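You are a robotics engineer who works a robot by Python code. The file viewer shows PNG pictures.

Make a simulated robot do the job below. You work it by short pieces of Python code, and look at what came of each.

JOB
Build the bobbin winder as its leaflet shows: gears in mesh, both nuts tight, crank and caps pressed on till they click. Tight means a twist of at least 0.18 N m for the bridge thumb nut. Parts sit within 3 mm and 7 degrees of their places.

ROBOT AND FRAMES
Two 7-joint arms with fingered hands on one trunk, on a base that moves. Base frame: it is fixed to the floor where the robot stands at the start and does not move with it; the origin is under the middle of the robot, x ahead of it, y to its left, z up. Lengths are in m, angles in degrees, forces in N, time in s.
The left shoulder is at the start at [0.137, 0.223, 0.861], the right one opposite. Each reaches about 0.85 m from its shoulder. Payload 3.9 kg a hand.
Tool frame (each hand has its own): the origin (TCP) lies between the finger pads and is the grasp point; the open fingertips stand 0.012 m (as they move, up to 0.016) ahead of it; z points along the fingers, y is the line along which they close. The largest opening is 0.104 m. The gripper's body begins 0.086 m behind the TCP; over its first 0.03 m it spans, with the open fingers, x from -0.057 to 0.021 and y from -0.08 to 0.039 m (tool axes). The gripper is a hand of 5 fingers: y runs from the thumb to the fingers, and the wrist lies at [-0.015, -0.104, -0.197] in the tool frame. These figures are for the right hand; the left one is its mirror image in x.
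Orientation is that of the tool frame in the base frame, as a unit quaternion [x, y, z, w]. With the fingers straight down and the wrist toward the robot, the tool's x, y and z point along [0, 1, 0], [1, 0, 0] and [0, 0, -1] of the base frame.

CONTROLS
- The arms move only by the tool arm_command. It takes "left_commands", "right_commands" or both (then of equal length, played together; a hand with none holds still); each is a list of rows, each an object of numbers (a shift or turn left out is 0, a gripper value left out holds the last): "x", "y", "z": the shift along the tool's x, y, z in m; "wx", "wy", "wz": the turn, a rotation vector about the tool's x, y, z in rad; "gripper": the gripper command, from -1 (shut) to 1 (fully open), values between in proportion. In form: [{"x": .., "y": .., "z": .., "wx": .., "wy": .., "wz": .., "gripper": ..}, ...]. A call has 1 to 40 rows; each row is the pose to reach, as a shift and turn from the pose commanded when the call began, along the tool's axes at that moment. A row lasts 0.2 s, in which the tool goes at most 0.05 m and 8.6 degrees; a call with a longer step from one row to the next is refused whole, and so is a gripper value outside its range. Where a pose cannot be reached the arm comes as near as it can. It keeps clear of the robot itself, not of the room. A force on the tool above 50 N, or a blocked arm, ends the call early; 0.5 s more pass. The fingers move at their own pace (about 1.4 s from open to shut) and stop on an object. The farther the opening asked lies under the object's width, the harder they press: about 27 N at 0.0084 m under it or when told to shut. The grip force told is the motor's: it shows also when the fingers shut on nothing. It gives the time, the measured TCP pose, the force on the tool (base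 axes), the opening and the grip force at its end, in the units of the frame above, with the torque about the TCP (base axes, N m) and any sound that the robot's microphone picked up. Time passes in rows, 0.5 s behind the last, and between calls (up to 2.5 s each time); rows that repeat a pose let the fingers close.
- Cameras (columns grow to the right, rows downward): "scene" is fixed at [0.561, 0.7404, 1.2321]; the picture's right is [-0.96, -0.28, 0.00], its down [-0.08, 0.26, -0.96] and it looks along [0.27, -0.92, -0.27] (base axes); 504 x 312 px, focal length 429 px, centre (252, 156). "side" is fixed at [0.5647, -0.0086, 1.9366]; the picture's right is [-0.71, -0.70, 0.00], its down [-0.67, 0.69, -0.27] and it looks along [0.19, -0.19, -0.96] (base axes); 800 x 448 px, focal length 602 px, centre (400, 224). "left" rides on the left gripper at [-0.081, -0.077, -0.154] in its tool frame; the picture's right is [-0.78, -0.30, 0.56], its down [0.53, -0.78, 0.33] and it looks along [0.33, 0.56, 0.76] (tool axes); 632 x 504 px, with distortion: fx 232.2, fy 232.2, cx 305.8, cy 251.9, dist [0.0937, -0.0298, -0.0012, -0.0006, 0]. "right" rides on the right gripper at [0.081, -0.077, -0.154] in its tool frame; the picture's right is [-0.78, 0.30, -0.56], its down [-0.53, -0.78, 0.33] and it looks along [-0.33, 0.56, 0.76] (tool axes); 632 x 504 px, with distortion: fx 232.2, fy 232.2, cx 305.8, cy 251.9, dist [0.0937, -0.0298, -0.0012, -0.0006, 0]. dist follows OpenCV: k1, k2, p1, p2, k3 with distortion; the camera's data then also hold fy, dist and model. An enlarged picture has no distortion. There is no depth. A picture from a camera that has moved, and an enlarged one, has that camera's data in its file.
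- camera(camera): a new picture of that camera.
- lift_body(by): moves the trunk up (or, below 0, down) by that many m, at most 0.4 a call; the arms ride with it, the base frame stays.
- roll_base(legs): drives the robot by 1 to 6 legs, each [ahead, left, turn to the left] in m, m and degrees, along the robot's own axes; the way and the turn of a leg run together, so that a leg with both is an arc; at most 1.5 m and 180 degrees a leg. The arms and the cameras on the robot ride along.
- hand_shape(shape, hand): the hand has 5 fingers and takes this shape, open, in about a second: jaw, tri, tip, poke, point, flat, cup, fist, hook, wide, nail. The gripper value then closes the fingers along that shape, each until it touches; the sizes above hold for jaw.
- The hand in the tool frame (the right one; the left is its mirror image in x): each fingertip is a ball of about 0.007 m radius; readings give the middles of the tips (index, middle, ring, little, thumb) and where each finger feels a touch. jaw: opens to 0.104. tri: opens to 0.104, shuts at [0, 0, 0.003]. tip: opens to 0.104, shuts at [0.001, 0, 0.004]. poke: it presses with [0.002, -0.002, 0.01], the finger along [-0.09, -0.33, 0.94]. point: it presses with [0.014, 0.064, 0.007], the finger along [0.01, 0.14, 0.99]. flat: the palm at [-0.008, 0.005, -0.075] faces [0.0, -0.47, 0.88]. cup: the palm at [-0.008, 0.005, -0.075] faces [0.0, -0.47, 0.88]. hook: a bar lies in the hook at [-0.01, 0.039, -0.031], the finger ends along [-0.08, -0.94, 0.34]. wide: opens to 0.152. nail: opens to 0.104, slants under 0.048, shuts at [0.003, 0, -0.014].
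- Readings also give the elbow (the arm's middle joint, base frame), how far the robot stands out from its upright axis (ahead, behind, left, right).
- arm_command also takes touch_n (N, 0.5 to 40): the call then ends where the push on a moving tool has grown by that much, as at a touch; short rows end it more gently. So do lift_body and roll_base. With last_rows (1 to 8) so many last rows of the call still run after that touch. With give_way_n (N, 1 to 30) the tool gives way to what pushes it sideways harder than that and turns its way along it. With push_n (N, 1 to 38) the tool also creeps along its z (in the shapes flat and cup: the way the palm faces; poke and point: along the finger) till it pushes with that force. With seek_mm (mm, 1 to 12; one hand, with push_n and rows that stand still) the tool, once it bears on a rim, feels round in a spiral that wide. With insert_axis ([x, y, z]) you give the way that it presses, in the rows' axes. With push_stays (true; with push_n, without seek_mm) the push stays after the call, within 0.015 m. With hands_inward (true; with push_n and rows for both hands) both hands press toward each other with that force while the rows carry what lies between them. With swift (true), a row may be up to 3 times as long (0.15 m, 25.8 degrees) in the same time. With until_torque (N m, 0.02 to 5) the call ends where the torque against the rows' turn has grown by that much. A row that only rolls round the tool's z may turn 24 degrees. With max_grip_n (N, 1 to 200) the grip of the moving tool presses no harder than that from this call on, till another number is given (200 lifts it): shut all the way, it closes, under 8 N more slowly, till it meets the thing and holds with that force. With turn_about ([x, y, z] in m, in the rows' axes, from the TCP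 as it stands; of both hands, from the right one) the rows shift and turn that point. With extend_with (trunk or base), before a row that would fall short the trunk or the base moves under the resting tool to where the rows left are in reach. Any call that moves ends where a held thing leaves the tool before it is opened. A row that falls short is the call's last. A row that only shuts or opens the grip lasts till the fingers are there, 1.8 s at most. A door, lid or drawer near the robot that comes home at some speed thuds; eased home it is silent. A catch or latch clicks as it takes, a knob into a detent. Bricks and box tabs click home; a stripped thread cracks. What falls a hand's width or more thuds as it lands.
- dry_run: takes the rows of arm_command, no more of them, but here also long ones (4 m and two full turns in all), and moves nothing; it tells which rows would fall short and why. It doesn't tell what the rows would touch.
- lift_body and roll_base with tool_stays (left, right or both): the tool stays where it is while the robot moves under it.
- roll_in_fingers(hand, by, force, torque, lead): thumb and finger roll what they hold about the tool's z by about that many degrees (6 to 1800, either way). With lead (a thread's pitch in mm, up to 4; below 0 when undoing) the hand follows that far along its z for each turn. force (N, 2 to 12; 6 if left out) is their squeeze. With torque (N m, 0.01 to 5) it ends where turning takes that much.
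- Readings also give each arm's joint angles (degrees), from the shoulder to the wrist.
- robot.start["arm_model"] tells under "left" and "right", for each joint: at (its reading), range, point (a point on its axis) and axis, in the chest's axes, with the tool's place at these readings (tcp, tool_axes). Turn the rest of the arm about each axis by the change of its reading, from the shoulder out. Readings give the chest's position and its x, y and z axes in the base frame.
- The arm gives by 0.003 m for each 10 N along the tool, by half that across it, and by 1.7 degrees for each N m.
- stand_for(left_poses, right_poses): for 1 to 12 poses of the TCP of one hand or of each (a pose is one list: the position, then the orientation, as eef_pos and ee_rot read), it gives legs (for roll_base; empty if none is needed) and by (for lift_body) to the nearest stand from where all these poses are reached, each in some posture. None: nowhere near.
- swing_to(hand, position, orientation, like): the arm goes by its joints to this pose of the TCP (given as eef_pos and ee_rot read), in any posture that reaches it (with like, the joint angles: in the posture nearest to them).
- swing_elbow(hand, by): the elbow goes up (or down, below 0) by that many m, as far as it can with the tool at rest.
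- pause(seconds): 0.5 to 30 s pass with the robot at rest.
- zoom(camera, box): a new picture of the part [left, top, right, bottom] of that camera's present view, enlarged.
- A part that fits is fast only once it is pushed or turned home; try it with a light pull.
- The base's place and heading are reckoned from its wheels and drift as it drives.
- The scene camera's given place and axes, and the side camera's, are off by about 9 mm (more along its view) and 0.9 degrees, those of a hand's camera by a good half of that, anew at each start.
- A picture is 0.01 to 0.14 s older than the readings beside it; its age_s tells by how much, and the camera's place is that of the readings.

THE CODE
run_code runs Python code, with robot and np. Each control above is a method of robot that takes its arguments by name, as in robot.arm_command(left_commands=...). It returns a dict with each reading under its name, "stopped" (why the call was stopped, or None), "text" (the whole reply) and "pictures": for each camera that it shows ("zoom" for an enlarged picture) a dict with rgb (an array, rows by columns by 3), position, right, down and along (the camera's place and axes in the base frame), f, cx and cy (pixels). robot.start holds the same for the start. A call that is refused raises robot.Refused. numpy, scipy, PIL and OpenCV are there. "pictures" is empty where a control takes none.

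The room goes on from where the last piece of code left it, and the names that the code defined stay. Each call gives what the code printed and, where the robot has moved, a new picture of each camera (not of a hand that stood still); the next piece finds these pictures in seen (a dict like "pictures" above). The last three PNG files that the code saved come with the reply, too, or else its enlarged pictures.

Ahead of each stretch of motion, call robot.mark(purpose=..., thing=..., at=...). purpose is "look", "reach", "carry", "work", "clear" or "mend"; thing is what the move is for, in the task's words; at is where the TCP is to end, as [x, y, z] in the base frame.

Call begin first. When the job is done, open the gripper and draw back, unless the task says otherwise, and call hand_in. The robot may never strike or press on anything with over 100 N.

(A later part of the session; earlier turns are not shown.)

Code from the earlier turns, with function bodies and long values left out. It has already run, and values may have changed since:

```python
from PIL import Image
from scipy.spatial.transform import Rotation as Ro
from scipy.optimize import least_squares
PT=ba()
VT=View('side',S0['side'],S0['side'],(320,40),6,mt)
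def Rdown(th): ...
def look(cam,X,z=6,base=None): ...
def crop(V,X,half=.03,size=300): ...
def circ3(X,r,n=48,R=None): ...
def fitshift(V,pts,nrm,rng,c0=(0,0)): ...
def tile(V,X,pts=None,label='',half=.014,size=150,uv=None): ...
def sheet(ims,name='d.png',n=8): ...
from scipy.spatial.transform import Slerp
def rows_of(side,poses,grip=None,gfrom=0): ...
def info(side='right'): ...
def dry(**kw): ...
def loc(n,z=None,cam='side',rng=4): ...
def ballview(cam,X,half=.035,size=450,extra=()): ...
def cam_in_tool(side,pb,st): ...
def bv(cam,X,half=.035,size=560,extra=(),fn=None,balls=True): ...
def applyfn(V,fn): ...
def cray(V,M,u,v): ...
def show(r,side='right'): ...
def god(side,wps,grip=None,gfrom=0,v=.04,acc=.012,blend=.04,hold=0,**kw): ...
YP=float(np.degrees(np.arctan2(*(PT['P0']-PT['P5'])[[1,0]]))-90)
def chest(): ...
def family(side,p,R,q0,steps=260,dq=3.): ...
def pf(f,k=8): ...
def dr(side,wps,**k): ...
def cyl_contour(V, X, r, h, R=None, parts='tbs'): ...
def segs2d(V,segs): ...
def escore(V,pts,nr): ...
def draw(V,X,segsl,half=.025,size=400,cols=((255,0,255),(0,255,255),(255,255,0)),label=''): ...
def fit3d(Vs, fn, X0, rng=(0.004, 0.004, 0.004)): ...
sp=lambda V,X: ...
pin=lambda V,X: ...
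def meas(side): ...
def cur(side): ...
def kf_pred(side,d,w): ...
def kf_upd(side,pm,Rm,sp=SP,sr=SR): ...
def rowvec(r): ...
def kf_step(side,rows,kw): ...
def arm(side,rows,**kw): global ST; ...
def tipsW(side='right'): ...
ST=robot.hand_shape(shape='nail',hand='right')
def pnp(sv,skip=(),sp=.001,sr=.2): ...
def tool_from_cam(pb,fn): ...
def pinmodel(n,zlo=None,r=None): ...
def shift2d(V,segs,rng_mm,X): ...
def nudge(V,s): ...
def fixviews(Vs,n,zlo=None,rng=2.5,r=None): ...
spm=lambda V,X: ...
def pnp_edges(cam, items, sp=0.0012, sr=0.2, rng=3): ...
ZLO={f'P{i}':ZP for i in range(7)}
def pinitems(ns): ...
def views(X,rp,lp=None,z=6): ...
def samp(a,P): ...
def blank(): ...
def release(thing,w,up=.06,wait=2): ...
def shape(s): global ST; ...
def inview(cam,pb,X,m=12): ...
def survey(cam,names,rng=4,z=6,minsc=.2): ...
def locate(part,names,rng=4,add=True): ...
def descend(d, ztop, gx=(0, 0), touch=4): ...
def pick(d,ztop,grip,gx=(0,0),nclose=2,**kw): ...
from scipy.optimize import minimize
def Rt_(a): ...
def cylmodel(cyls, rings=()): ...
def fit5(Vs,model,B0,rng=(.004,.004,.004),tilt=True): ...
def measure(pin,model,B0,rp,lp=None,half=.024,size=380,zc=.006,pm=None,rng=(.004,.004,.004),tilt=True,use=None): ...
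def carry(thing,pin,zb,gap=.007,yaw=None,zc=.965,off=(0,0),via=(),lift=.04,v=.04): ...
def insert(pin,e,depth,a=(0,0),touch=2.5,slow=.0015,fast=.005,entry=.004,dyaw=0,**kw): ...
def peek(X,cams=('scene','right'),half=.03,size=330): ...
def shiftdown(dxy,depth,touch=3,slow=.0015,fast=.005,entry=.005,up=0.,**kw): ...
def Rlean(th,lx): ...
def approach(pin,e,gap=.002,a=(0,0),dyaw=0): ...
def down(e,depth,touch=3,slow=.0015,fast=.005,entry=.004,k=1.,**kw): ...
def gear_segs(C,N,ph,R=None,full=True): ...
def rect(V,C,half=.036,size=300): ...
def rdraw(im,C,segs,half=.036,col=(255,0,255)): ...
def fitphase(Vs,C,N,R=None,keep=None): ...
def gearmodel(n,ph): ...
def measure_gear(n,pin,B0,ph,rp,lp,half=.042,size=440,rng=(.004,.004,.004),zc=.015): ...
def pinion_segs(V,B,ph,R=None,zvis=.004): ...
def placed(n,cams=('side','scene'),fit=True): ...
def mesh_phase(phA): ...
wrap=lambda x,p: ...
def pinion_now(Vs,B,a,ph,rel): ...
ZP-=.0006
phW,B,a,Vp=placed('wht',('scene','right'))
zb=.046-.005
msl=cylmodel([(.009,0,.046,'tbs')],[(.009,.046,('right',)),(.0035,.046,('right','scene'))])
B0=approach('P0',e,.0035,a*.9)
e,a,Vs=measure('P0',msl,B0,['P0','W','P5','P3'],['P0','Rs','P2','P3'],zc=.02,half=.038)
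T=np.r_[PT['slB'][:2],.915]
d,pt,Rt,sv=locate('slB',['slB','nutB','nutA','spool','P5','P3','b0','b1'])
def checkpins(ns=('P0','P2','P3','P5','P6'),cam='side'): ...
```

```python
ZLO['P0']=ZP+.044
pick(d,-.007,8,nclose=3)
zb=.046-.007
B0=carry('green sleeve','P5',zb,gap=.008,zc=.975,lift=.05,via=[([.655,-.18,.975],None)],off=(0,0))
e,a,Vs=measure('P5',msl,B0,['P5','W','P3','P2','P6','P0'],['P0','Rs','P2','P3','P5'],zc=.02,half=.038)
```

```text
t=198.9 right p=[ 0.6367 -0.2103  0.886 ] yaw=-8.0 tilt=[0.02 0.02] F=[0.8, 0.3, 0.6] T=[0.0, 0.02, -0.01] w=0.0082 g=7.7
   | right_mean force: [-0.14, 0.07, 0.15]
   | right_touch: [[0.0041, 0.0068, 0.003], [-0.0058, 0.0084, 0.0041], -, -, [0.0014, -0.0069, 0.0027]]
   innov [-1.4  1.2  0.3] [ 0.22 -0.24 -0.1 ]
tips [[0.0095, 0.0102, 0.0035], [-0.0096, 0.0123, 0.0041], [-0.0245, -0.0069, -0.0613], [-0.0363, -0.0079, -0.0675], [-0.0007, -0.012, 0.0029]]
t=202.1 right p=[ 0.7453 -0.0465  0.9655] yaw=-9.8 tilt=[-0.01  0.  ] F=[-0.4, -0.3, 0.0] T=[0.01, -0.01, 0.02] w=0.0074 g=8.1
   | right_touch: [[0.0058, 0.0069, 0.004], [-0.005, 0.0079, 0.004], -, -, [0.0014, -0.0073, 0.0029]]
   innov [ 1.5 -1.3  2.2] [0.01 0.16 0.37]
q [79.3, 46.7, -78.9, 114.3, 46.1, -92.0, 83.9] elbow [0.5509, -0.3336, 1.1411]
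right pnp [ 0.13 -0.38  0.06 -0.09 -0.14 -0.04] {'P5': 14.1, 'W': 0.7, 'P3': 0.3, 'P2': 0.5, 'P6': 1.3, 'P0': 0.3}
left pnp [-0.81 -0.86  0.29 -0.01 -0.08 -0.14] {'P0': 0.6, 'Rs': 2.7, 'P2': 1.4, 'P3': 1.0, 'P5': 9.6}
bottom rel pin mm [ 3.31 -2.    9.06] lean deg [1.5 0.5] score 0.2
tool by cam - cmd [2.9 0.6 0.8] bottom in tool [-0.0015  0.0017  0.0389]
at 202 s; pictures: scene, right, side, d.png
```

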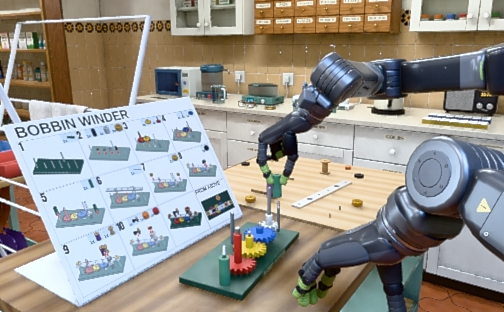

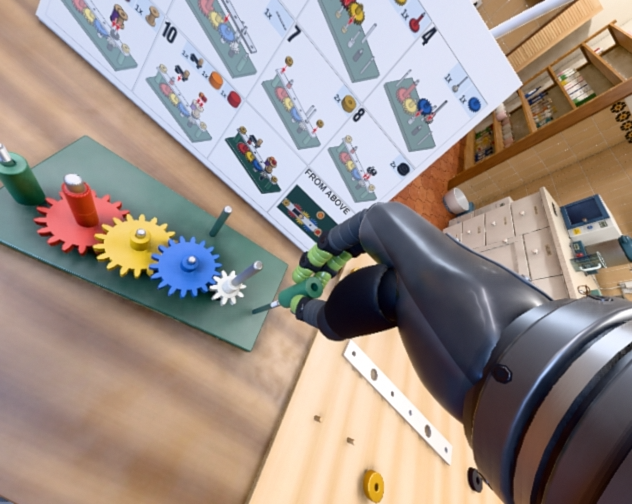

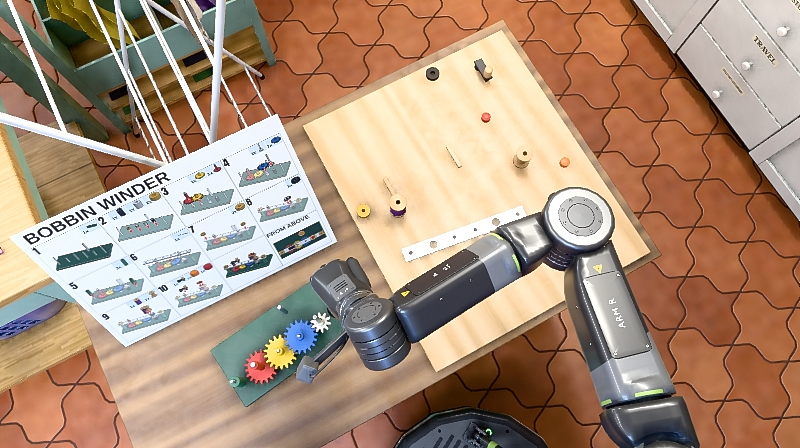

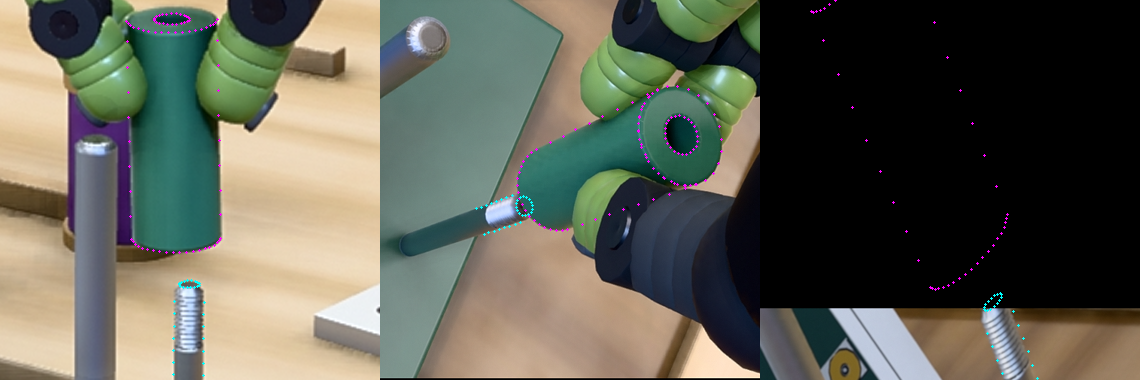

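```python
robot.mark(purpose='carry',thing='green sleeve',at=[float(PT['P5'][0]),float(PT['P5'][1]),.895])
B0=approach('P5',e,.0035,a*.6)
e,a,Vs=measure('P5',msl,B0,['W','P3','P2','P6','P0'],None,zc=.02,half=.038)
if np.linalg.norm(e[:2])<.0028:
    dz=down(e,.062,touch=3.5); peek(PT['P5']-[0,0,.03],('scene','right'),half=.045)
```

```text
t=203.1 right p=[ 0.7414 -0.0447  0.9598] yaw=-9.8 tilt=[0.92 0.29] F=[0.6, 0.1, 0.3] T=[0.01, 0.03, 0.01] w=0.0074 g=7.8
   | right_touch: [[0.0062, 0.0067, 0.0036], [-0.0049, 0.0077, 0.0045], -, -, [0.0013, -0.0066, 0.0033]]
   innov [ 0.2  0.4 -1.3] [ 0.12 -0.09 -0.21]
right pnp [ 0.26 -1.44  0.43 -0.03 -0.05  0.02] {'W': 0.4, 'P3': 0.5, 'P2': 0.4, 'P6': 1.1, 'P0': 0.1}
bottom rel pin mm [-1.19  1.27  1.86] lean deg [0.5 0.1] score 0.282
tool by cam - cmd [ 1.6  1.7 -0.9] bottom in tool [-0.0014  0.0016  0.0388]
t=205.5 right p=[ 0.7426 -0.046   0.9433] yaw=-9.8 tilt=[0.93 0.29] F=[-0.5, 0.4, 0.5] T=[0.01, 0.02, 0.0] w=0.0091 g=7.8
   | right_touch: [[0.0066, 0.0076, 0.0039], [-0.0064, 0.0078, 0.0025], -, -, [0.0012, -0.0075, 0.0027]]
   | stopped in row 9 (right hand): the force on the tool changed by as much as was asked; the commanded pose now lies on the row's line, as far along as the tool got
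   innov [0.5 0.2 0. ] [ 0.12 -0.09 -0.2 ]
   depth on pin mm 14.6
at 205 s; pictures: scene, right, side, d.png
```

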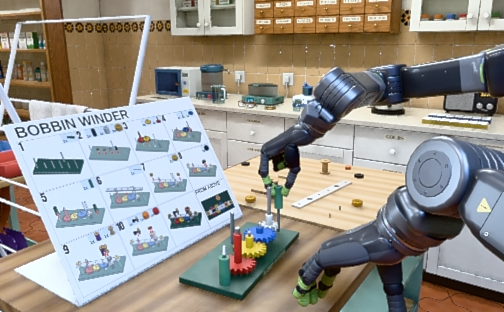

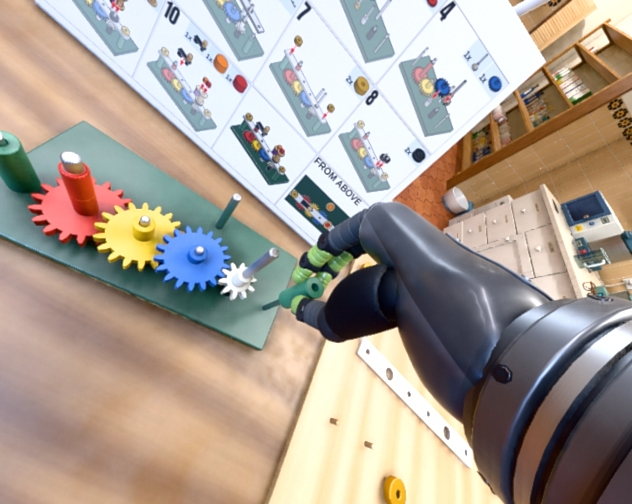

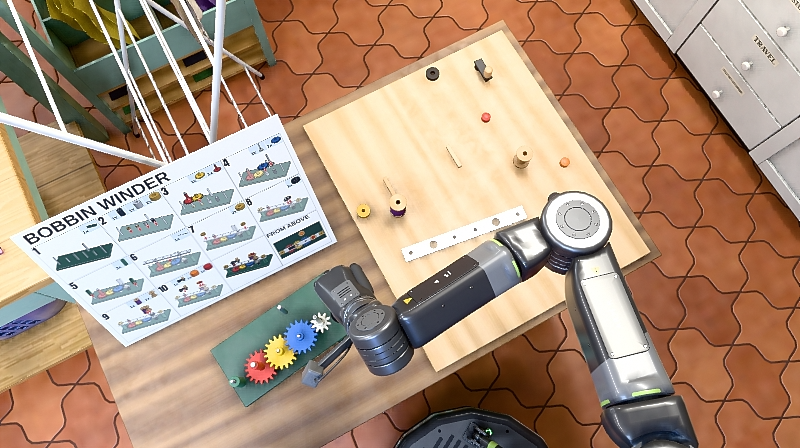

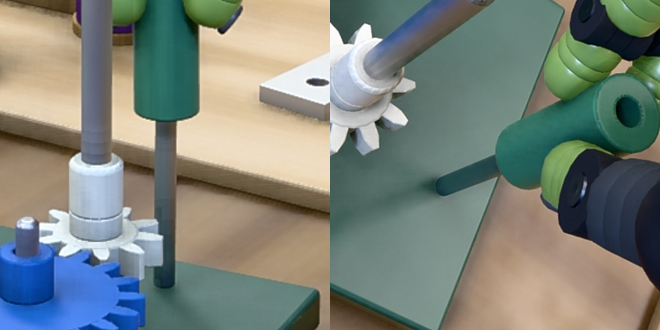

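```python
p,R=cur('right'); arm('right',rows_of('right',[(p-[0,0,z],R) for z in list(np.arange(.005,.046,.005))+[.048]]),touch_n=5)
release('green sleeve',.028,.07)
sv=survey('side',['b0','b1','b2','b3','b4','b5'],2); print({n:np.round((V.onz(*uv,PT[n][2])-PT[n])*1000,1).tolist() for n,(V,uv) in sv[1].items()})
BC=sum(PT[f'b{i}'] for i in range(6))/6; YB=float(np.degrees(np.arctan2(*(PT['b0']-PT['b5'])[[1,0]]))-90); PT['bc']=BC; print(BC,YB)
for uv in [(489,1256),(518,1331),(1212,995),(1243,1066)]: print((Rdown(YB).T@(VT.onz(*uv,BC[2])-BC)*1000).round(1))
T=np.r_[BC[:2],.872]
robot.mark(purpose='reach',thing='bridge',at=[float(T[0]),float(T[1]),.84])
shape('nail')
god('right',[([.715,-.16,.965],Rdown(-15)),([T[0],T[1],.93],Rdown(YB)),(T,None)],grip=.036,blend=.05); info()
d,pt,Rt,sv=locate('bc',['b0','b1','b4','b5','spool','nutA','nutB','washB'])
peek(BC,('right','scene'),half=.045,size=400)
```

```text
t=207.9 right p=[ 0.7427 -0.0459  0.8951] yaw=-9.8 tilt=[0.93 0.3 ] F=[-0.2, 2.2, 0.4] T=[-0.01, 0.01, 0.01] w=0.0085 g=8.3
   | right_touch: [[0.0049, 0.0066, 0.0027], [-0.0046, 0.0074, 0.0036], -, -, [-0.0011, -0.0079, 0.0033]]
   innov [ 0.7  1.  -0.4] [ 0.11 -0.08 -0.03]
t=210.8 right p=[ 0.7415 -0.0464  0.9659] yaw=-9.8 tilt=[0.94 0.32] F=[0.0, 0.5, -0.6] T=[-0.03, 0.03, 0.0] w=0.0263 g=0.1
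   innov [-0.9 -2.1  2.4] [ 0.27 -0.09 -0.19]
{'b0': [-0.1, 0.0, -0.0], 'b1': [-0.1, 0.0, 0.0], 'b2': [-0.0, 0.0, 0.0], 'b3': [0.0, 0.0, -0.0], 'b4': [-0.0, 0.1, 0.0], 'b5': [0.0, -0.0, -0.0]}
[ 0.6882 -0.3042  0.8531] -25.105176522129597
[121.8  12.1   0. ]
[121.7 -13.2   0. ]
[-122.    12.1    0. ]
[-121.8  -12.8    0. ]
shape nail None
t=215.3 right p=[ 0.688  -0.3043  0.8722] yaw=-25.1 tilt=[ 0. -0.] F=[-0.6, 1.0, 0.7] T=[-0.01, 0.02, 0.01] w=0.0351 g=0.2
   innov [-1.1 -1.6  0.8] [ 0.22 -0.13  0.04]
tips [[0.0018, 0.0255, -0.0138], [-0.0093, -0.0039, -0.0462], [-0.0246, -0.0071, -0.0549], [-0.0357, -0.0077, -0.062], [0.0014, -0.0251, -0.0152]] 
q [61.5, 86.7, -81.9, 120.9, 37.5, -64.4, 86.8] elbow [0.3743, -0.4653, 1.1675] chest [0.2025, 0.0559, 1.1847]
pnp [-0.83 -2.   -0.08  0.02 -0.01 -0.09] {'b0': 0.7, 'b1': 0.5, 'spool': 0.6, 'nutA': 1.2, 'nutB': 0.5}
tool by cam [ 0.6895 -0.3042  0.871 ] [0.14 0.19] minus cmd mm [ 1.5  0.1 -1.2] | part in tool [-0.0006 -0.0013  0.0179]
at 215 s; pictures: scene, right, side, d.png
```

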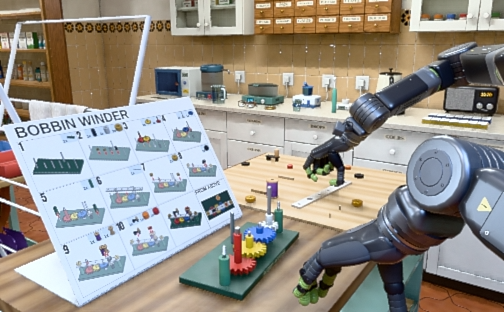

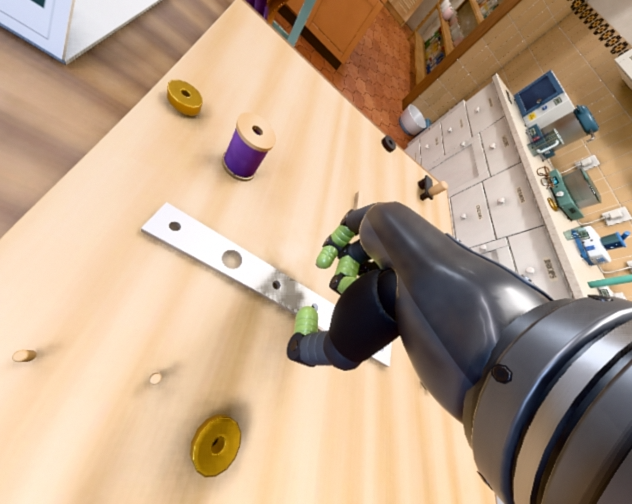

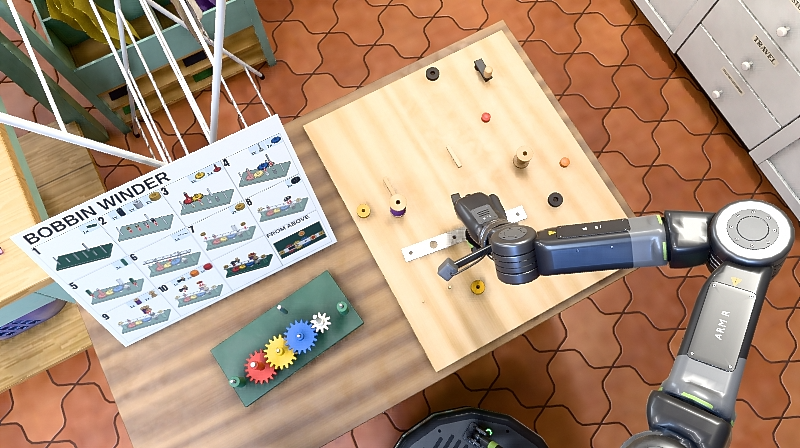

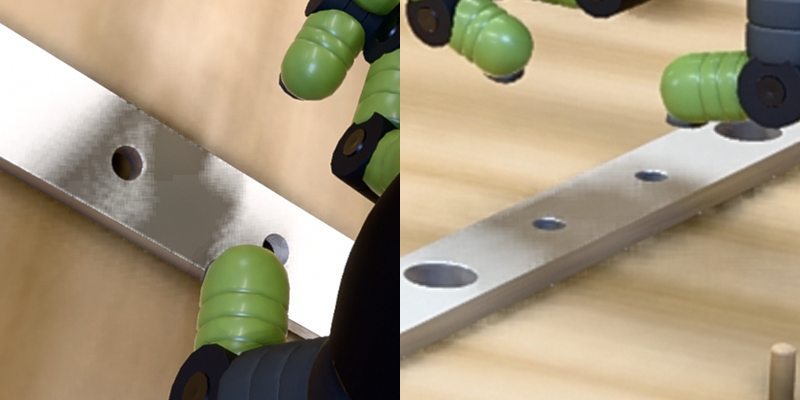

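```python
ZLO['P5']=ZP+.044
def nails_down(d,htop,target,touch=2.5):
    s=d[:2]-np.array(target); dz=d[2]+htop+.0074; zs=list(np.linspace(0,dz-.003,max(3,int((dz-.003)/.0048)+2))[1:])+list(dz-.002+np.arange(7)*.001)
    return arm('right',[dict(x=float(s[0]*min(1,(i+1)/2)),y=float(s[1]*min(1,(i+1)/2)),z=float(z)) for i,z in enumerate(zs)],touch_n=touch)
nails_down(d,.0061,(.0015,0))
arm('right',[dict(gripper=-1)]*3,max_grip_n=6,push_n=3); print(ST['right_fingertips'])
robot.mark(purpose='carry',thing='bridge',at=[float((PT['P0'][0]+PT['P5'][0])/2),float((PT['P0'][1]+PT['P5'][1])/2),.892])
arm('right',[dict(z=-z) for z in (.003,.009,.017,.025,.03)]); print(ST['right_fingertips'])
X=cur('right')[0]+[0,0,.01]
Image.fromarray(np.hstack([crop(look('scene',X,3),X,.07,500)[0],crop(look('right',X,4),X,.04,500)[0]])).save('d.png')
```

```text
t=218.1 right p=[ 0.686  -0.3056  0.8425] yaw=-25.1 tilt=[0.01 0.01] F=[-0.3, 0.6, 1.3] T=[0.02, -0.02, 0.01] w=0.0358 g=0.0
   | right_touch: [[0.0055, 0.021, -0.0055], -, -, -, -]
   | stopped in row 11 (right hand): the force on the tool changed by as much as was asked; the commanded pose now lies on the row's line, as far along as the tool got
   innov [-0.2  0.6  0. ] [ 0.29 -0.23  0.11]
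t=220.3 right p=[ 0.6859 -0.3056  0.8423] yaw=-25.1 tilt=[0.02 0.03] F=[0.1, -0.8, 2.2] T=[0.02, -0.01, 0.05] w=0.0209 g=6.0
   | right_mean force: [-0.43, 0.39, 3.52]
   | right_touch: [[0.0011, 0.0125, -0.0102], -, -, -, [0.0008, -0.0141, -0.0101]]
   innov [-0.6  0.5 -0.2] [ 0.27 -0.21  0.11]
[[0.003, 0.0171, -0.0139], [-0.0084, -0.0022, -0.0582], [-0.0246, -0.0059, -0.0652], [-0.0366, -0.0061, -0.0694], [0.0024, -0.019, -0.0147]]
t=221.6 right p=[ 0.6861 -0.3055  0.8705] yaw=-25.1 tilt=[0.04 0.05] F=[-0.5, -0.5, -0.8] T=[-0.01, 0.02, 0.0] w=0.0206 g=5.7
   | right_touch: [[0.001, 0.0116, -0.0098], -, -, -, [0.0005, -0.0135, -0.0096]]
   innov [ 1.4  1.3 -3.6] [ 0.31 -0.3   0.05]
[[0.0025, 0.0168, -0.013], [-0.0084, -0.0022, -0.0582], [-0.025, -0.0043, -0.0668], [-0.0375, -0.0057, -0.071], [0.0033, -0.0191, -0.0157]]
at 222 s; pictures: scene, right, side, d.png
```

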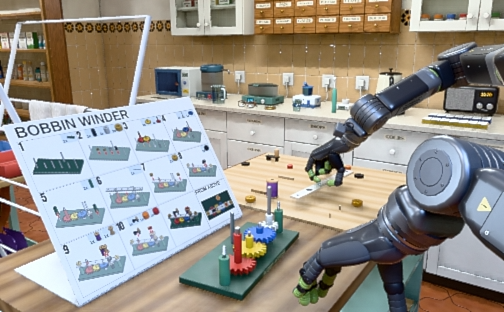

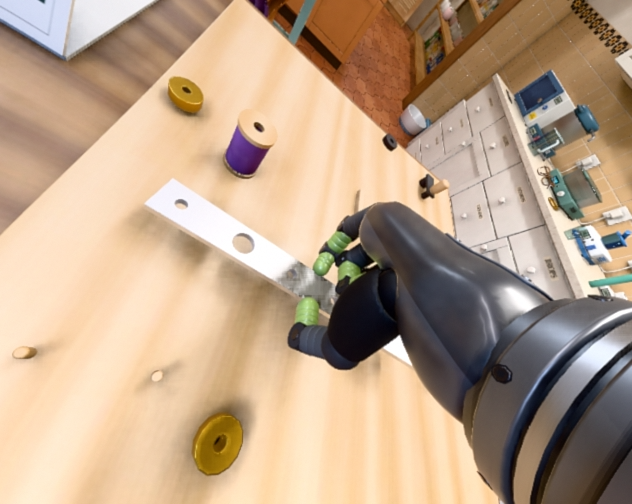

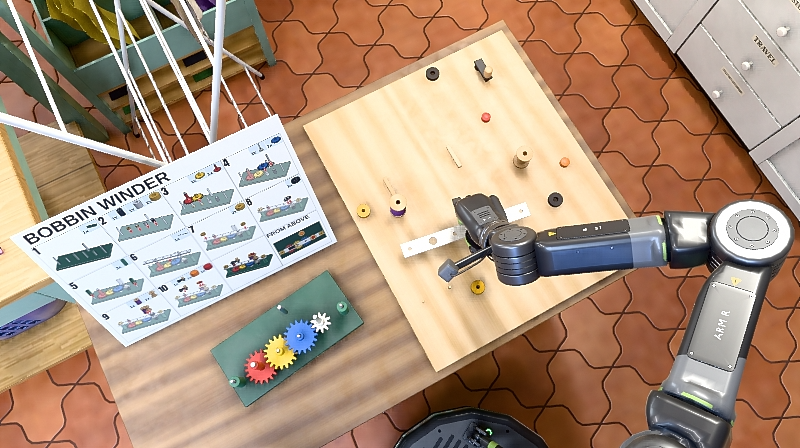

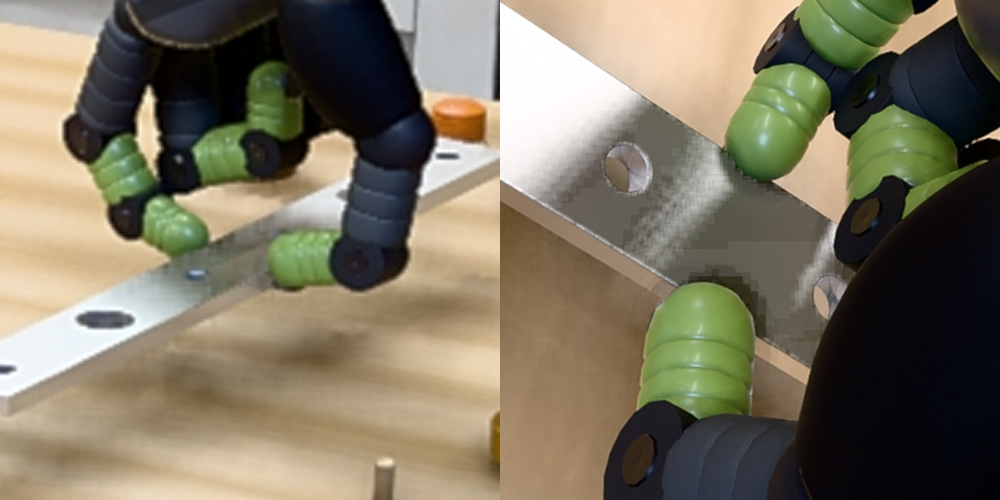

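```python
HX=np.array([.108,.063,.021,-.021,-.063,-.108]); HRAD=[.0035,.0077,.0035,.0035,.0077,.0035]
def Rb_(yaw,pitch=0,roll=0):  # columns: along (toward hole 0), across, up
    return Ro.from_euler('ZYX',[yaw+90,-pitch,roll],degrees=True).as_matrix()
def bridge_segs(C,R,holes=range(6),edges=True):
    S=[circ3(C+R[:,0]*HX[i],HRAD[i],24,R) for i in holes]
    if edges:
        for sg in(1,-1):
            S.append(C+np.array([[sg*.1218,y,0] for y in np.linspace(-.011,.011,8)])@R.T)
            for x0,x1 in((.04,.12),(-.12,-.04)): S.append(C+np.array([[x,sg*.0125,0] for x in np.linspace(x0,x1,12)])@R.T)
    return S
def measure_bridge(C0,ang0,cams,rng=5,minsc=.2):
    # cams: {cam:(base picture, fn or None, holes)}
    x0=np.r_[C0,np.radians(ang0)]; Rf=lambda x:Rb_(*np.degrees(x[3:])); data=[]; ims=[]
    for cam,(pb,fn,holes) in cams.items():
        for i in holes:
            X=C0+Rf(x0)[:,0]*HX[i]
            if not inview(cam,pb,X): continue
            V=look(cam,X,6,pb)
            if fn is not None: applyfn(V,fn)
            S=bridge_segs(C0,Rf(x0),[i],False)
            if i in(0,5):
                sg=np.sign(HX[i]); S+=[C0+np.array([[sg*.1218,y,0] for y in np.linspace(-.011,.011,8)])@Rf(x0).T]
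            S+=[C0+np.array([[x,s_*.0125,0] for x in HX[i]+np.linspace(-.011,.011,6)])@Rf(x0).T for s_ in(1,-1)]
            pts,nr=segs2d(V,S); s,sc=fitshift(V,pts,nr,min(50,rng/V.mm(X)))
            if sc>minsc: data.append((cam,i,V,V.proj(X)+s))
            ims.append(tile(V,X,pts+s,f'{cam[:2]} {i} {sc:.2f}',half=.018,size=160,uv=V.proj(X)+s))
    def res(x): return np.r_[np.concatenate([(V.proj(x[:3]+Rf(x)[:,0]*HX[i])-uv)*V.mm(x[:3])/.25 for c,i,V,uv in data]),(x[5]-x0[5])/.01,(x[:3]-x0[:3])/.01]
    s=least_squares(res,x0,x_scale=1e-3,loss='cauchy',f_scale=1.5); r=res(s.x); sd=np.sqrt(np.diag(np.linalg.inv(s.jac.T@s.jac)))
    print('res',{f'{c[:2]}{i}':round(float(np.linalg.norm(r[2*k:2*k+2])),1) for k,(c,i,_,_) in enumerate(data)},'sd mm',(sd[:3]*1000).round(2),np.degrees(sd[3:5]).round(2)); sheet(ims,n=7)
    return s.x[:3],np.degrees(s.x[3:])
sv=survey('right',['spool','nutA','nutB','washA']); fn=pnp(sv); pt,Rt=tool_from_cam(sv[0],fn)
cams={'side':(robot.camera(camera='side')['pictures']['side'],None,[0,1,5]),'scene':(robot.camera(camera='scene')['pictures']['scene'],None,[0,1,2,5]),'right':(sv[0],fn,[0,1,2,3])}
C,ang=measure_bridge(pt+Rt@[.0015,-.001,-.011],[YB,0,0],cams,rng=6)
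print('centre',C,'yaw,pitch,roll',ang,'in tool',Rt.T@(C-pt),'tool yaw by cam',np.degrees(np.arctan2(Rt[1,1],Rt[0,1])))
```

```text
pnp [-0.51 -0.58  0.2  -0.07  0.12  0.03] {'spool': 1.0, 'nutA': 0.9, 'nutB': 0.3, 'washA': 0.1}
res {'si0': 0.2, 'si1': 0.6, 'si5': 1.1, 'sc0': 0.4, 'sc1': 0.3, 'sc2': 0.7, 'sc5': 0.7, 'ri1': 0.7, 'ri2': 2.9} sd mm [0.12 0.17 0.17] [0.1 0.1]
centre [ 0.6886 -0.3029  0.8796] yaw,pitch,roll [-26.8795  -2.4338   0.    ] in tool [ 0.0011 -0.     -0.0111] tool yaw by cam -25.102815178705878
at 222 s; pictures: d.png
```

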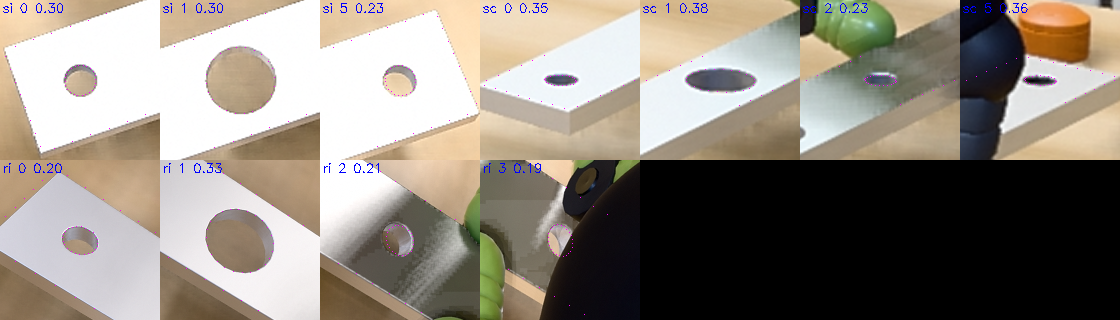

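```python
MID=(PT['P0']+PT['P5'])/2; SEAT=ZP+.046
def bridge_goal(C,ang,ztop,dxy=(0,0),kp=1.):
    # commanded tool pose that takes the bridge from (C,ang) to level over the pins
    p,R=cur('right'); Q=Rb_(YP,ang[1]*(1-kp),ang[2])@Rb_(*ang).T; G=np.r_[MID[:2]+np.array(dxy),ztop]
    return G+Q@(p-C),Q@R
q,R2=bridge_goal(C,ang,PT['W'][2]+.006+.011); p=cur('right')[0]
god('right',[(np.r_[p[:2],q[2]+.008],None),([q[0]-.012,q[1]-.06,q[2]+.008],R2),(q+[0,0,.006],None),(q,None)],v=.03,acc=.006,blend=.04); info()
def bcams(rp=('P0','Rs','P6'),lp=('P0','P2','P3','Rs'),side=(0,1,5),scene=(0,1,2,3,4,5),right=(0,1,2),left=(0,1,2)):
    pr,fr=pnp_edges('right',pinitems(rp)); pl,fl=pnp_edges('left',pinitems(lp))
    return {'side':(robot.camera(camera='side')['pictures']['side'],None,side),'scene':(robot.camera(camera='scene')['pictures']['scene'],None,scene),'right':(pr,fr,right),'left':(pl,fl,left)}
def breport(C,ang):
    R=Rb_(*ang); Ru=Rdown(YP)
    for i in(0,1,4,5):
        X=C+R[:,0]*HX[i]-R[:,2]*.006; P=PT[['P0','Rs','P2','P3','W','P5'][i]]; dd=Ru.T@(X-P)*1000; print(f'  hole{i}: along {dd[0]:.2f} across {dd[1]:.2f} above tip {-dd[2]:.1f}')
    print('  yaw err',round(ang[0]-YP,2),'pitch',round(ang[1],2),'bottom over seat mm',round((C[2]-.006-SEAT)*1000,1))
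C,ang=measure_bridge(np.r_[MID[:2],PT['W'][2]+.017],[YP,0,0],bcams(),rng=6); breport(C,ang)
```

```text
t=226.8 right p=[0.7631 0.0579 0.969 ] yaw=-8.0 tilt=[0.42 2.43] F=[0.8, 0.8, -0.6] T=[0.01, 0.02, -0.01] w=0.0201 g=6.1
   | right_touch: [[-0.0011, 0.012, -0.0088], -, -, -, [-0.0017, -0.0133, -0.0072]]
   innov [ 1.3 -0.5 -1.3] [-0.2   0.28  0.06]
tips [[0.0023, 0.0167, -0.0141], [-0.0084, -0.0022, -0.0582], [-0.025, -0.0043, -0.0668], [-0.0375, -0.0057, -0.071], [0.0021, -0.0199, -0.0139]] 
q [77.7, 29.3, -75.5, 102.4, 42.4, -95.4, 84.8] elbow [0.59, -0.2426, 1.1204] chest [0.2036, 0.0581, 1.1847]
right pnp [-0.68 -0.32 -0.55 -0.14  0.12  0.12] {'P0': 0.6, 'Rs': 6.6, 'P6': 6.2}
left pnp [ 0.33 -0.63  1.57  0.02  0.06 -0.14] {'P0': 0.3, 'P2': 0.4, 'P3': 0.6, 'Rs': 8.4}
res {'si1': 8.1, 'si5': 0.5, 'sc0': 29.6, 'sc1': 17.2, 'sc2': 3.2, 'sc3': 23.9, 'ri1': 4.3, 'ri2': 0.1, 'le0': 5.8, 'le2': 0.5} sd mm [0.26 0.2  0.35] [0.19 0.3 ]
  hole0: along -1.61 across -5.44 above tip 52.9
  hole1: along -1.81 across -2.91 above tip 39.5
  hole4: along -1.24 across 3.86 above tip 5.4
  hole5: along -1.19 across 6.93 above tip 47.8
  yaw err 3.26 pitch 1.36 bottom over seat mm 69.7
at 227 s; pictures: scene, right, side, d.png
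```

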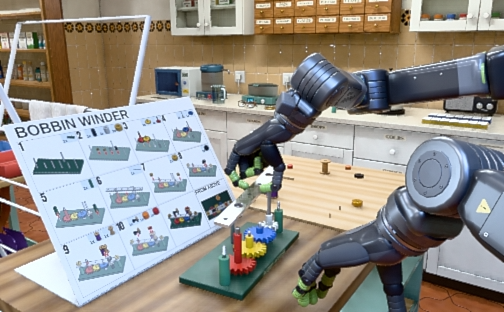

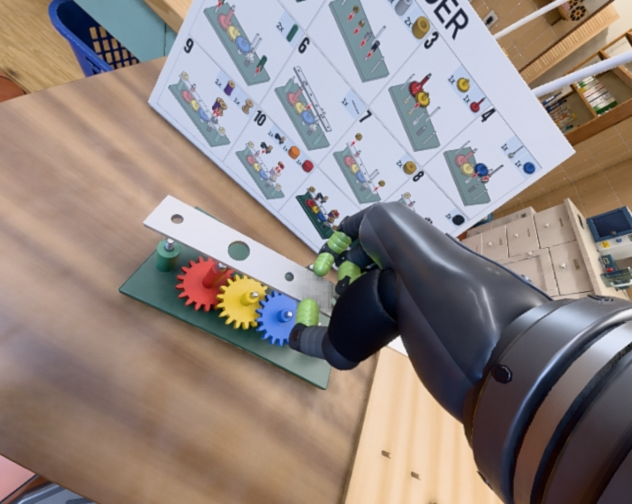

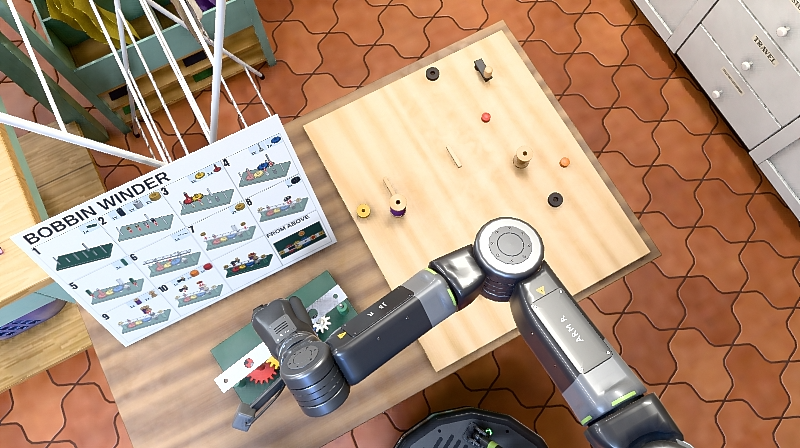

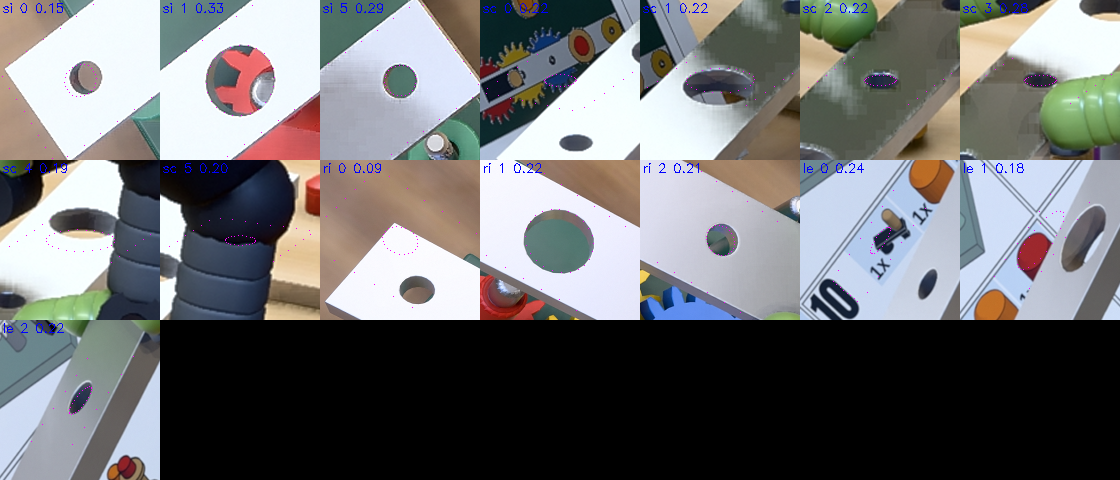

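```python
cm=bcams(rp=('P0','P2','P3'),lp=('P0','P2','P3'),scene=(0,1,2,3,4))
def coarse_bridge(cm,C0):
    Vs=[]
    for cam,z in(('side',3.5),('scene',3.5),('right',1.8)):
        V=look(cam,C0+[0,.02 if cam=='right' else 0,0],z,cm[cam][0])
        if cm[cam][1] is not None: applyfn(V,cm[cam][1])
        Vs.append(V)
    return Vs
C,ang=measure_bridge(np.r_[MID[:2]+[.001,0],PT['W'][2]+.014],[YP+2.8,-5.5,0],cm,rng=6); breport(C,ang)
C,ang=measure_bridge(C,ang,cm,rng=2.5); breport(C,ang)
```

```text
right pnp [-0.23  0.   -0.06  0.   -0.03 -0.02] {'P0': 0.1, 'P2': 0.5, 'P3': 0.3}
left pnp [ 0.17 -0.61  1.37  0.01  0.07 -0.12] {'P0': 0.5, 'P2': 0.4, 'P3': 0.4}
res {'si0': 0.7, 'si1': 0.5, 'si5': 2.1, 'sc0': 0.8, 'sc1': 5.1, 'sc2': 1.6, 'sc3': 0.6, 'sc4': 3.6, 'ri0': 1.3, 'ri1': 1.9, 'le0': 0.6, 'le1': 2.5, 'le2': 0.5} sd mm [0.15 0.12 0.19] [0.1  0.16]
  hole0: along -3.44 across -2.13 above tip 39.9
  hole1: along -3.34 across -1.11 above tip 33.3
  hole4: along -1.92 across 1.43 above tip 18.5
  hole5: along -1.56 across 3.00 above tip 67.8
  yaw err 1.35 pitch -7.42 bottom over seat mm 73.1
res {'si0': 0.3, 'si1': 0.6, 'si5': 1.1, 'sc0': 1.3, 'sc1': 4.5, 'sc2': 1.1, 'sc3': 1.1, 'sc4': 2.4, 'ri1': 2.9, 'le0': 0.3, 'le1': 2.1, 'le2': 0.6} sd mm [0.14 0.13 0.2 ] [0.1  0.17]
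  hole0: along -3.44 across -2.08 above tip 39.9
  hole1: along -3.33 across -0.99 above tip 33.3
  hole4: along -1.93 across 1.74 above tip 18.4
  hole5: along -1.57 across 3.37 above tip 67.6
  yaw err 1.44 pitch -7.38 bottom over seat mm 73.0
at 227 s; pictures: d.png
```

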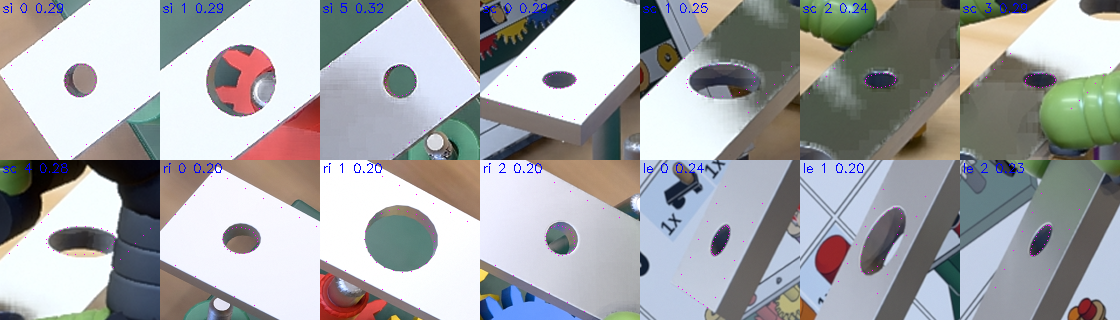

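```python
def measure_bridge2(C0,ang0,cams,rng=3,draw_=True):
    x0=np.r_[C0,np.radians(ang0)]; Rf=lambda x:Rb_(*np.degrees(x[3:])); items=[]
    for cam,(pb,fn,holes) in cams.items():
        for i in holes:
            X=C0+Rf(x0)[:,0]*HX[i]
            if not inview(cam,pb,X): continue
            V=look(cam,X,6,pb)
            if fn is not None: applyfn(V,fn)
            loc_=[circ3([HX[i],0,0],HRAD[i],24)]+[np.array([[x,s_*.0125,0] for x in HX[i]+np.linspace(-.012,.012,8)]) for s_ in(1,-1)]
            if i in(0,5): loc_.append(np.array([[np.sign(HX[i])*.1218,y,0] for y in np.linspace(-.011,.011,12)]))
            items.append((cam,i,V,loc_))
    def sc_(x):
        R=Rf(x); return np.array([escore(V,*segs2d(V,[x[:3]+L@R.T for L in loc_])) for _,_,V,loc_ in items])
    S=np.array([5e-4]*3+[.005,.005,.04]); best=None
    for r0 in(0,1.5,-1.5):
        u0=np.array([0,0,0,0,0,r0]); s=minimize(lambda u:-sc_(x0+u*S).mean(),u0,method='Nelder-Mead',options=dict(initial_simplex=u0+np.vstack([np.zeros(6),np.eye(6)*.8]),maxfev=350,xatol=.05,fatol=1e-5))
        if best is None or s.fun<best.fun: best=s
    x=x0+best.x*S; sc=sc_(x); R=Rf(x); print('edge score',round(-best.fun,3),'roll',round(np.degrees(x[5]),1))
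    if draw_: sheet([tile(V,x[:3]+R[:,0]*HX[i],segs2d(V,[x[:3]+L@R.T for L in loc_])[0],f'{c[:2]} {i} {s:.2f}',half=.018,size=180) for (c,i,V,loc_),s in zip(items,sc)],n=7)
    return x[:3],np.degrees(x[3:])
C,ang=measure_bridge2(C,ang,cm); breport(C,ang)
```

```text
edge score 0.304 roll -7.3
  hole0: along -3.33 across -1.25 above tip 40.0
  hole1: along -3.23 across -0.22 above tip 33.3
  hole4: along -1.84 across 2.34 above tip 18.3
  hole5: along -1.49 across 3.91 above tip 67.6
  yaw err 1.36 pitch -7.34 bottom over seat mm 73.0
at 227 s; pictures: d.png
```

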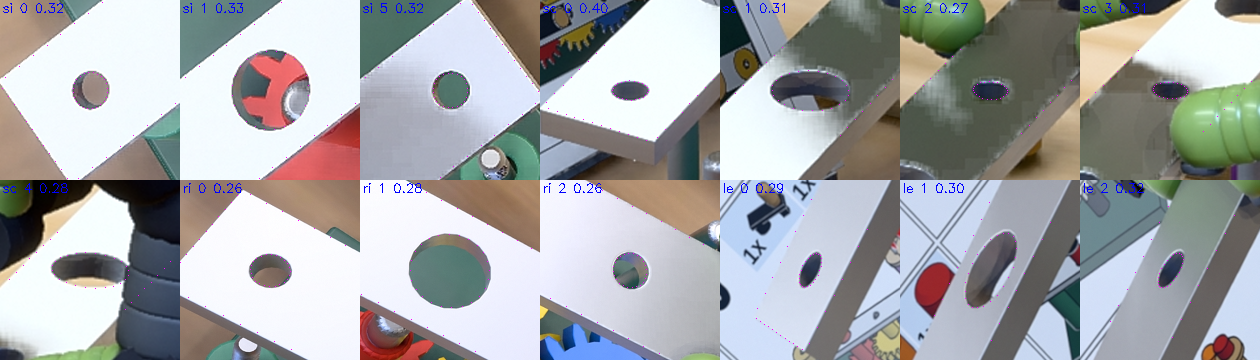

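```python
def bridge_goal(C,ang,ztop,dxy=(0,0),pitch=0.,roll=0.):
    p,R=cur('right'); Q=Rb_(YP,pitch,roll)@Rb_(*ang).T; G=np.r_[MID[:2]+np.array(dxy),ztop]
    return G+Q@(p-C),Q@R
def slowto(q,R2,n,**kw):
    p,R=cur('right'); sl=Slerp([0,1],Ro.from_matrix([R,R2])); ps=[]
    for i in range(1,n+1):
        t=i/n; e=t*t*(3-2*t); ps.append((p+(q-p)*e,sl(e).as_matrix()))
    return arm('right',rows_of('right',ps),**kw)
q,R2=bridge_goal(C,ang,PT['W'][2]+.006+.007,roll=-1)
slowto(q,R2,7); print(ST['right_joint angles'])
cm=bcams(rp=('P0','P2','P3'),lp=('P0','P2','P3'),scene=(0,1,2,3,4))
C,ang=measure_bridge(np.r_[MID[:2],PT['W'][2]+.013],[YP,-.5,-1],cm,rng=6)
C,ang=measure_bridge2(C,ang,cm); breport(C,ang)
```

```text
t=228.5 right p=[0.7621 0.061  0.966 ] yaw=-9.4 tilt=[-4.38 10.67] F=[0.4, -0.3, -0.8] T=[-0.01, -0.01, -0.02] w=0.0201 g=5.9
   | right_touch: [[-0.0012, 0.0121, -0.0093], -, -, -, [-0.0007, -0.0142, -0.0071]]
   innov [ 0.1 -0.1  0.2] [ 0.17  0.12 -0.11]
[75.4, 31.9, -71.5, 101.6, 48.0, -90.4, 86.6]
right pnp [ 0.14 -0.65 -0.72  0.07 -0.03  0.01] {'P0': 0.5, 'P2': 0.7, 'P3': 22.1}
left pnp [ 0.18 -0.56  1.25  0.01  0.07 -0.11] {'P0': 0.5, 'P2': 0.3, 'P3': 0.3}
res {'si0': 0.3, 'si1': 0.4, 'si5': 1.2, 'sc0': 0.7, 'sc1': 0.8, 'sc2': 0.9, 'sc4': 0.1, 'ri0': 2.3, 'ri1': 1.7, 'ri2': 0.5, 'le0': 0.9, 'le1': 1.1, 'le2': 1.1} sd mm [0.12 0.11 0.15] [0.09 0.11]
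edge score 0.303 roll -0.1
  hole0: along 0.12 across -0.56 above tip 51.2
  hole1: along -0.16 across -0.62 above tip 38.9
  hole4: along 0.16 across -1.12 above tip 8.2
  hole5: along 0.13 across -0.63 above tip 51.9
  yaw err -0.04 pitch -0.18 bottom over seat mm 70.8
at 229 s; pictures: scene, right, side, d.png
```

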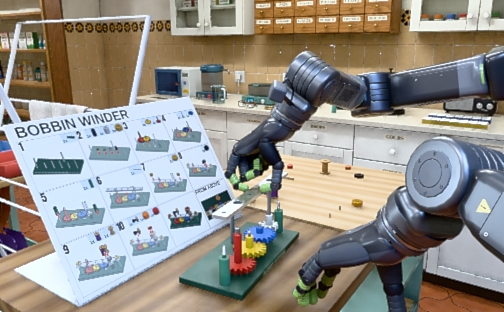

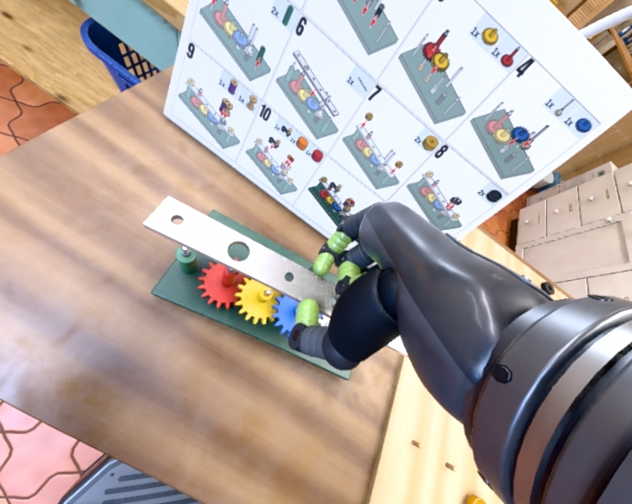

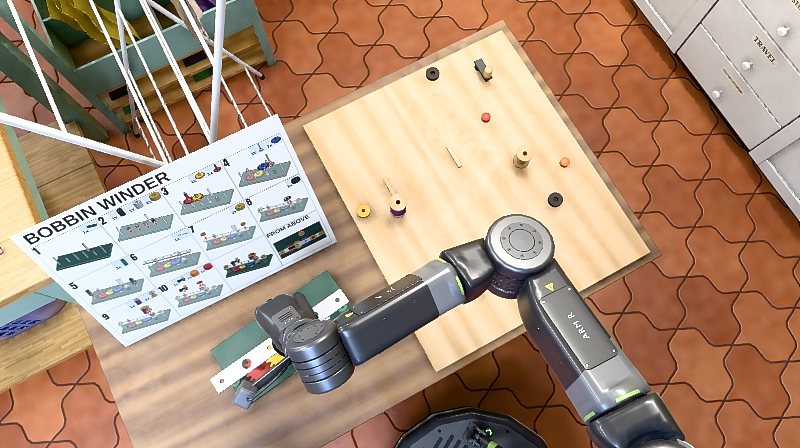

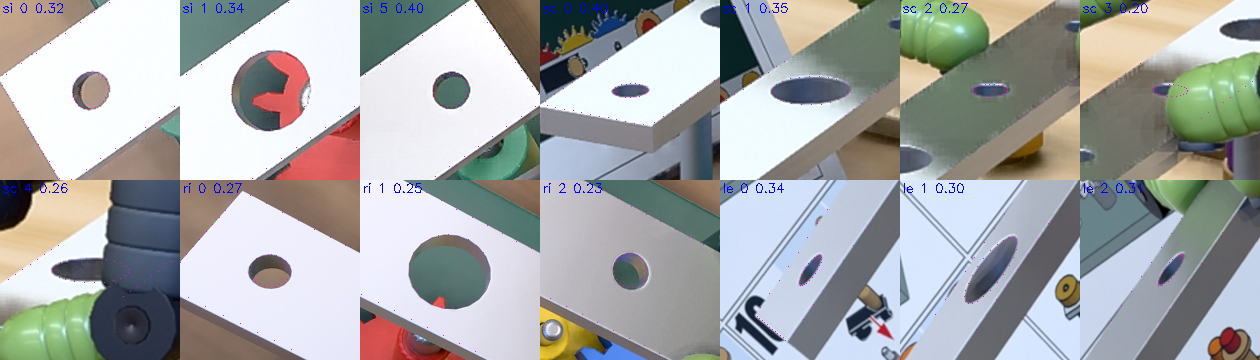

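```python
q,R2=bridge_goal(C,ang,.924+.006,pitch=ang[1],roll=ang[2])
slowto(q,R2,12,touch_n=3)
cm=bcams(rp=('P0','P2','P6','Rs'),lp=('P0','P2','P3'),scene=(0,1,2,3,4))
C,ang=measure_bridge(np.r_[MID[:2],.930],ang,cm,rng=4)
C,ang=measure_bridge2(C,ang,cm); breport(C,ang)
```

```text
t=231.3 right p=[0.7627 0.0607 0.9199] yaw=-9.4 tilt=[-4.4  10.67] F=[0.4, 0.5, -0.6] T=[0.0, 0.0, -0.01] w=0.0188 g=5.9
   | right_touch: [[-0.0011, 0.0126, -0.0074], -, -, -, [-0.0012, -0.0143, -0.0067]]
   innov [ 0.2  0.1 -1.4] [ 0.15  0.11 -0.15]
right pnp [-1.47  0.45 -0.29 -0.03  0.25  0.02] {'P0': 1.1, 'P2': 3.2, 'P6': 1.1, 'Rs': 5.2}
left pnp [ 0.14 -0.41  0.82  0.    0.06 -0.08] {'P0': 0.5, 'P2': 0.5, 'P3': 0.5}
res {'si0': 22.9, 'si1': 15.5, 'si5': 1.0, 'sc4': 1.0, 'ri1': 18.2, 'ri2': 14.1, 'le2': 0.4} sd mm [0.22 0.19 0.22] [0.15 0.28]
edge score 0.134 roll 2.1
  hole0: along 1.30 across -2.26 above tip 8.4
  hole1: along 1.02 across -1.85 above tip -3.4
  hole4: along 1.37 across -1.01 above tip -32.6
  hole5: along 1.35 across -0.04 above tip 11.5
  yaw err 0.56 pitch -0.83 bottom over seat mm 29.2
at 231 s; pictures: scene, right, side, d.png
```

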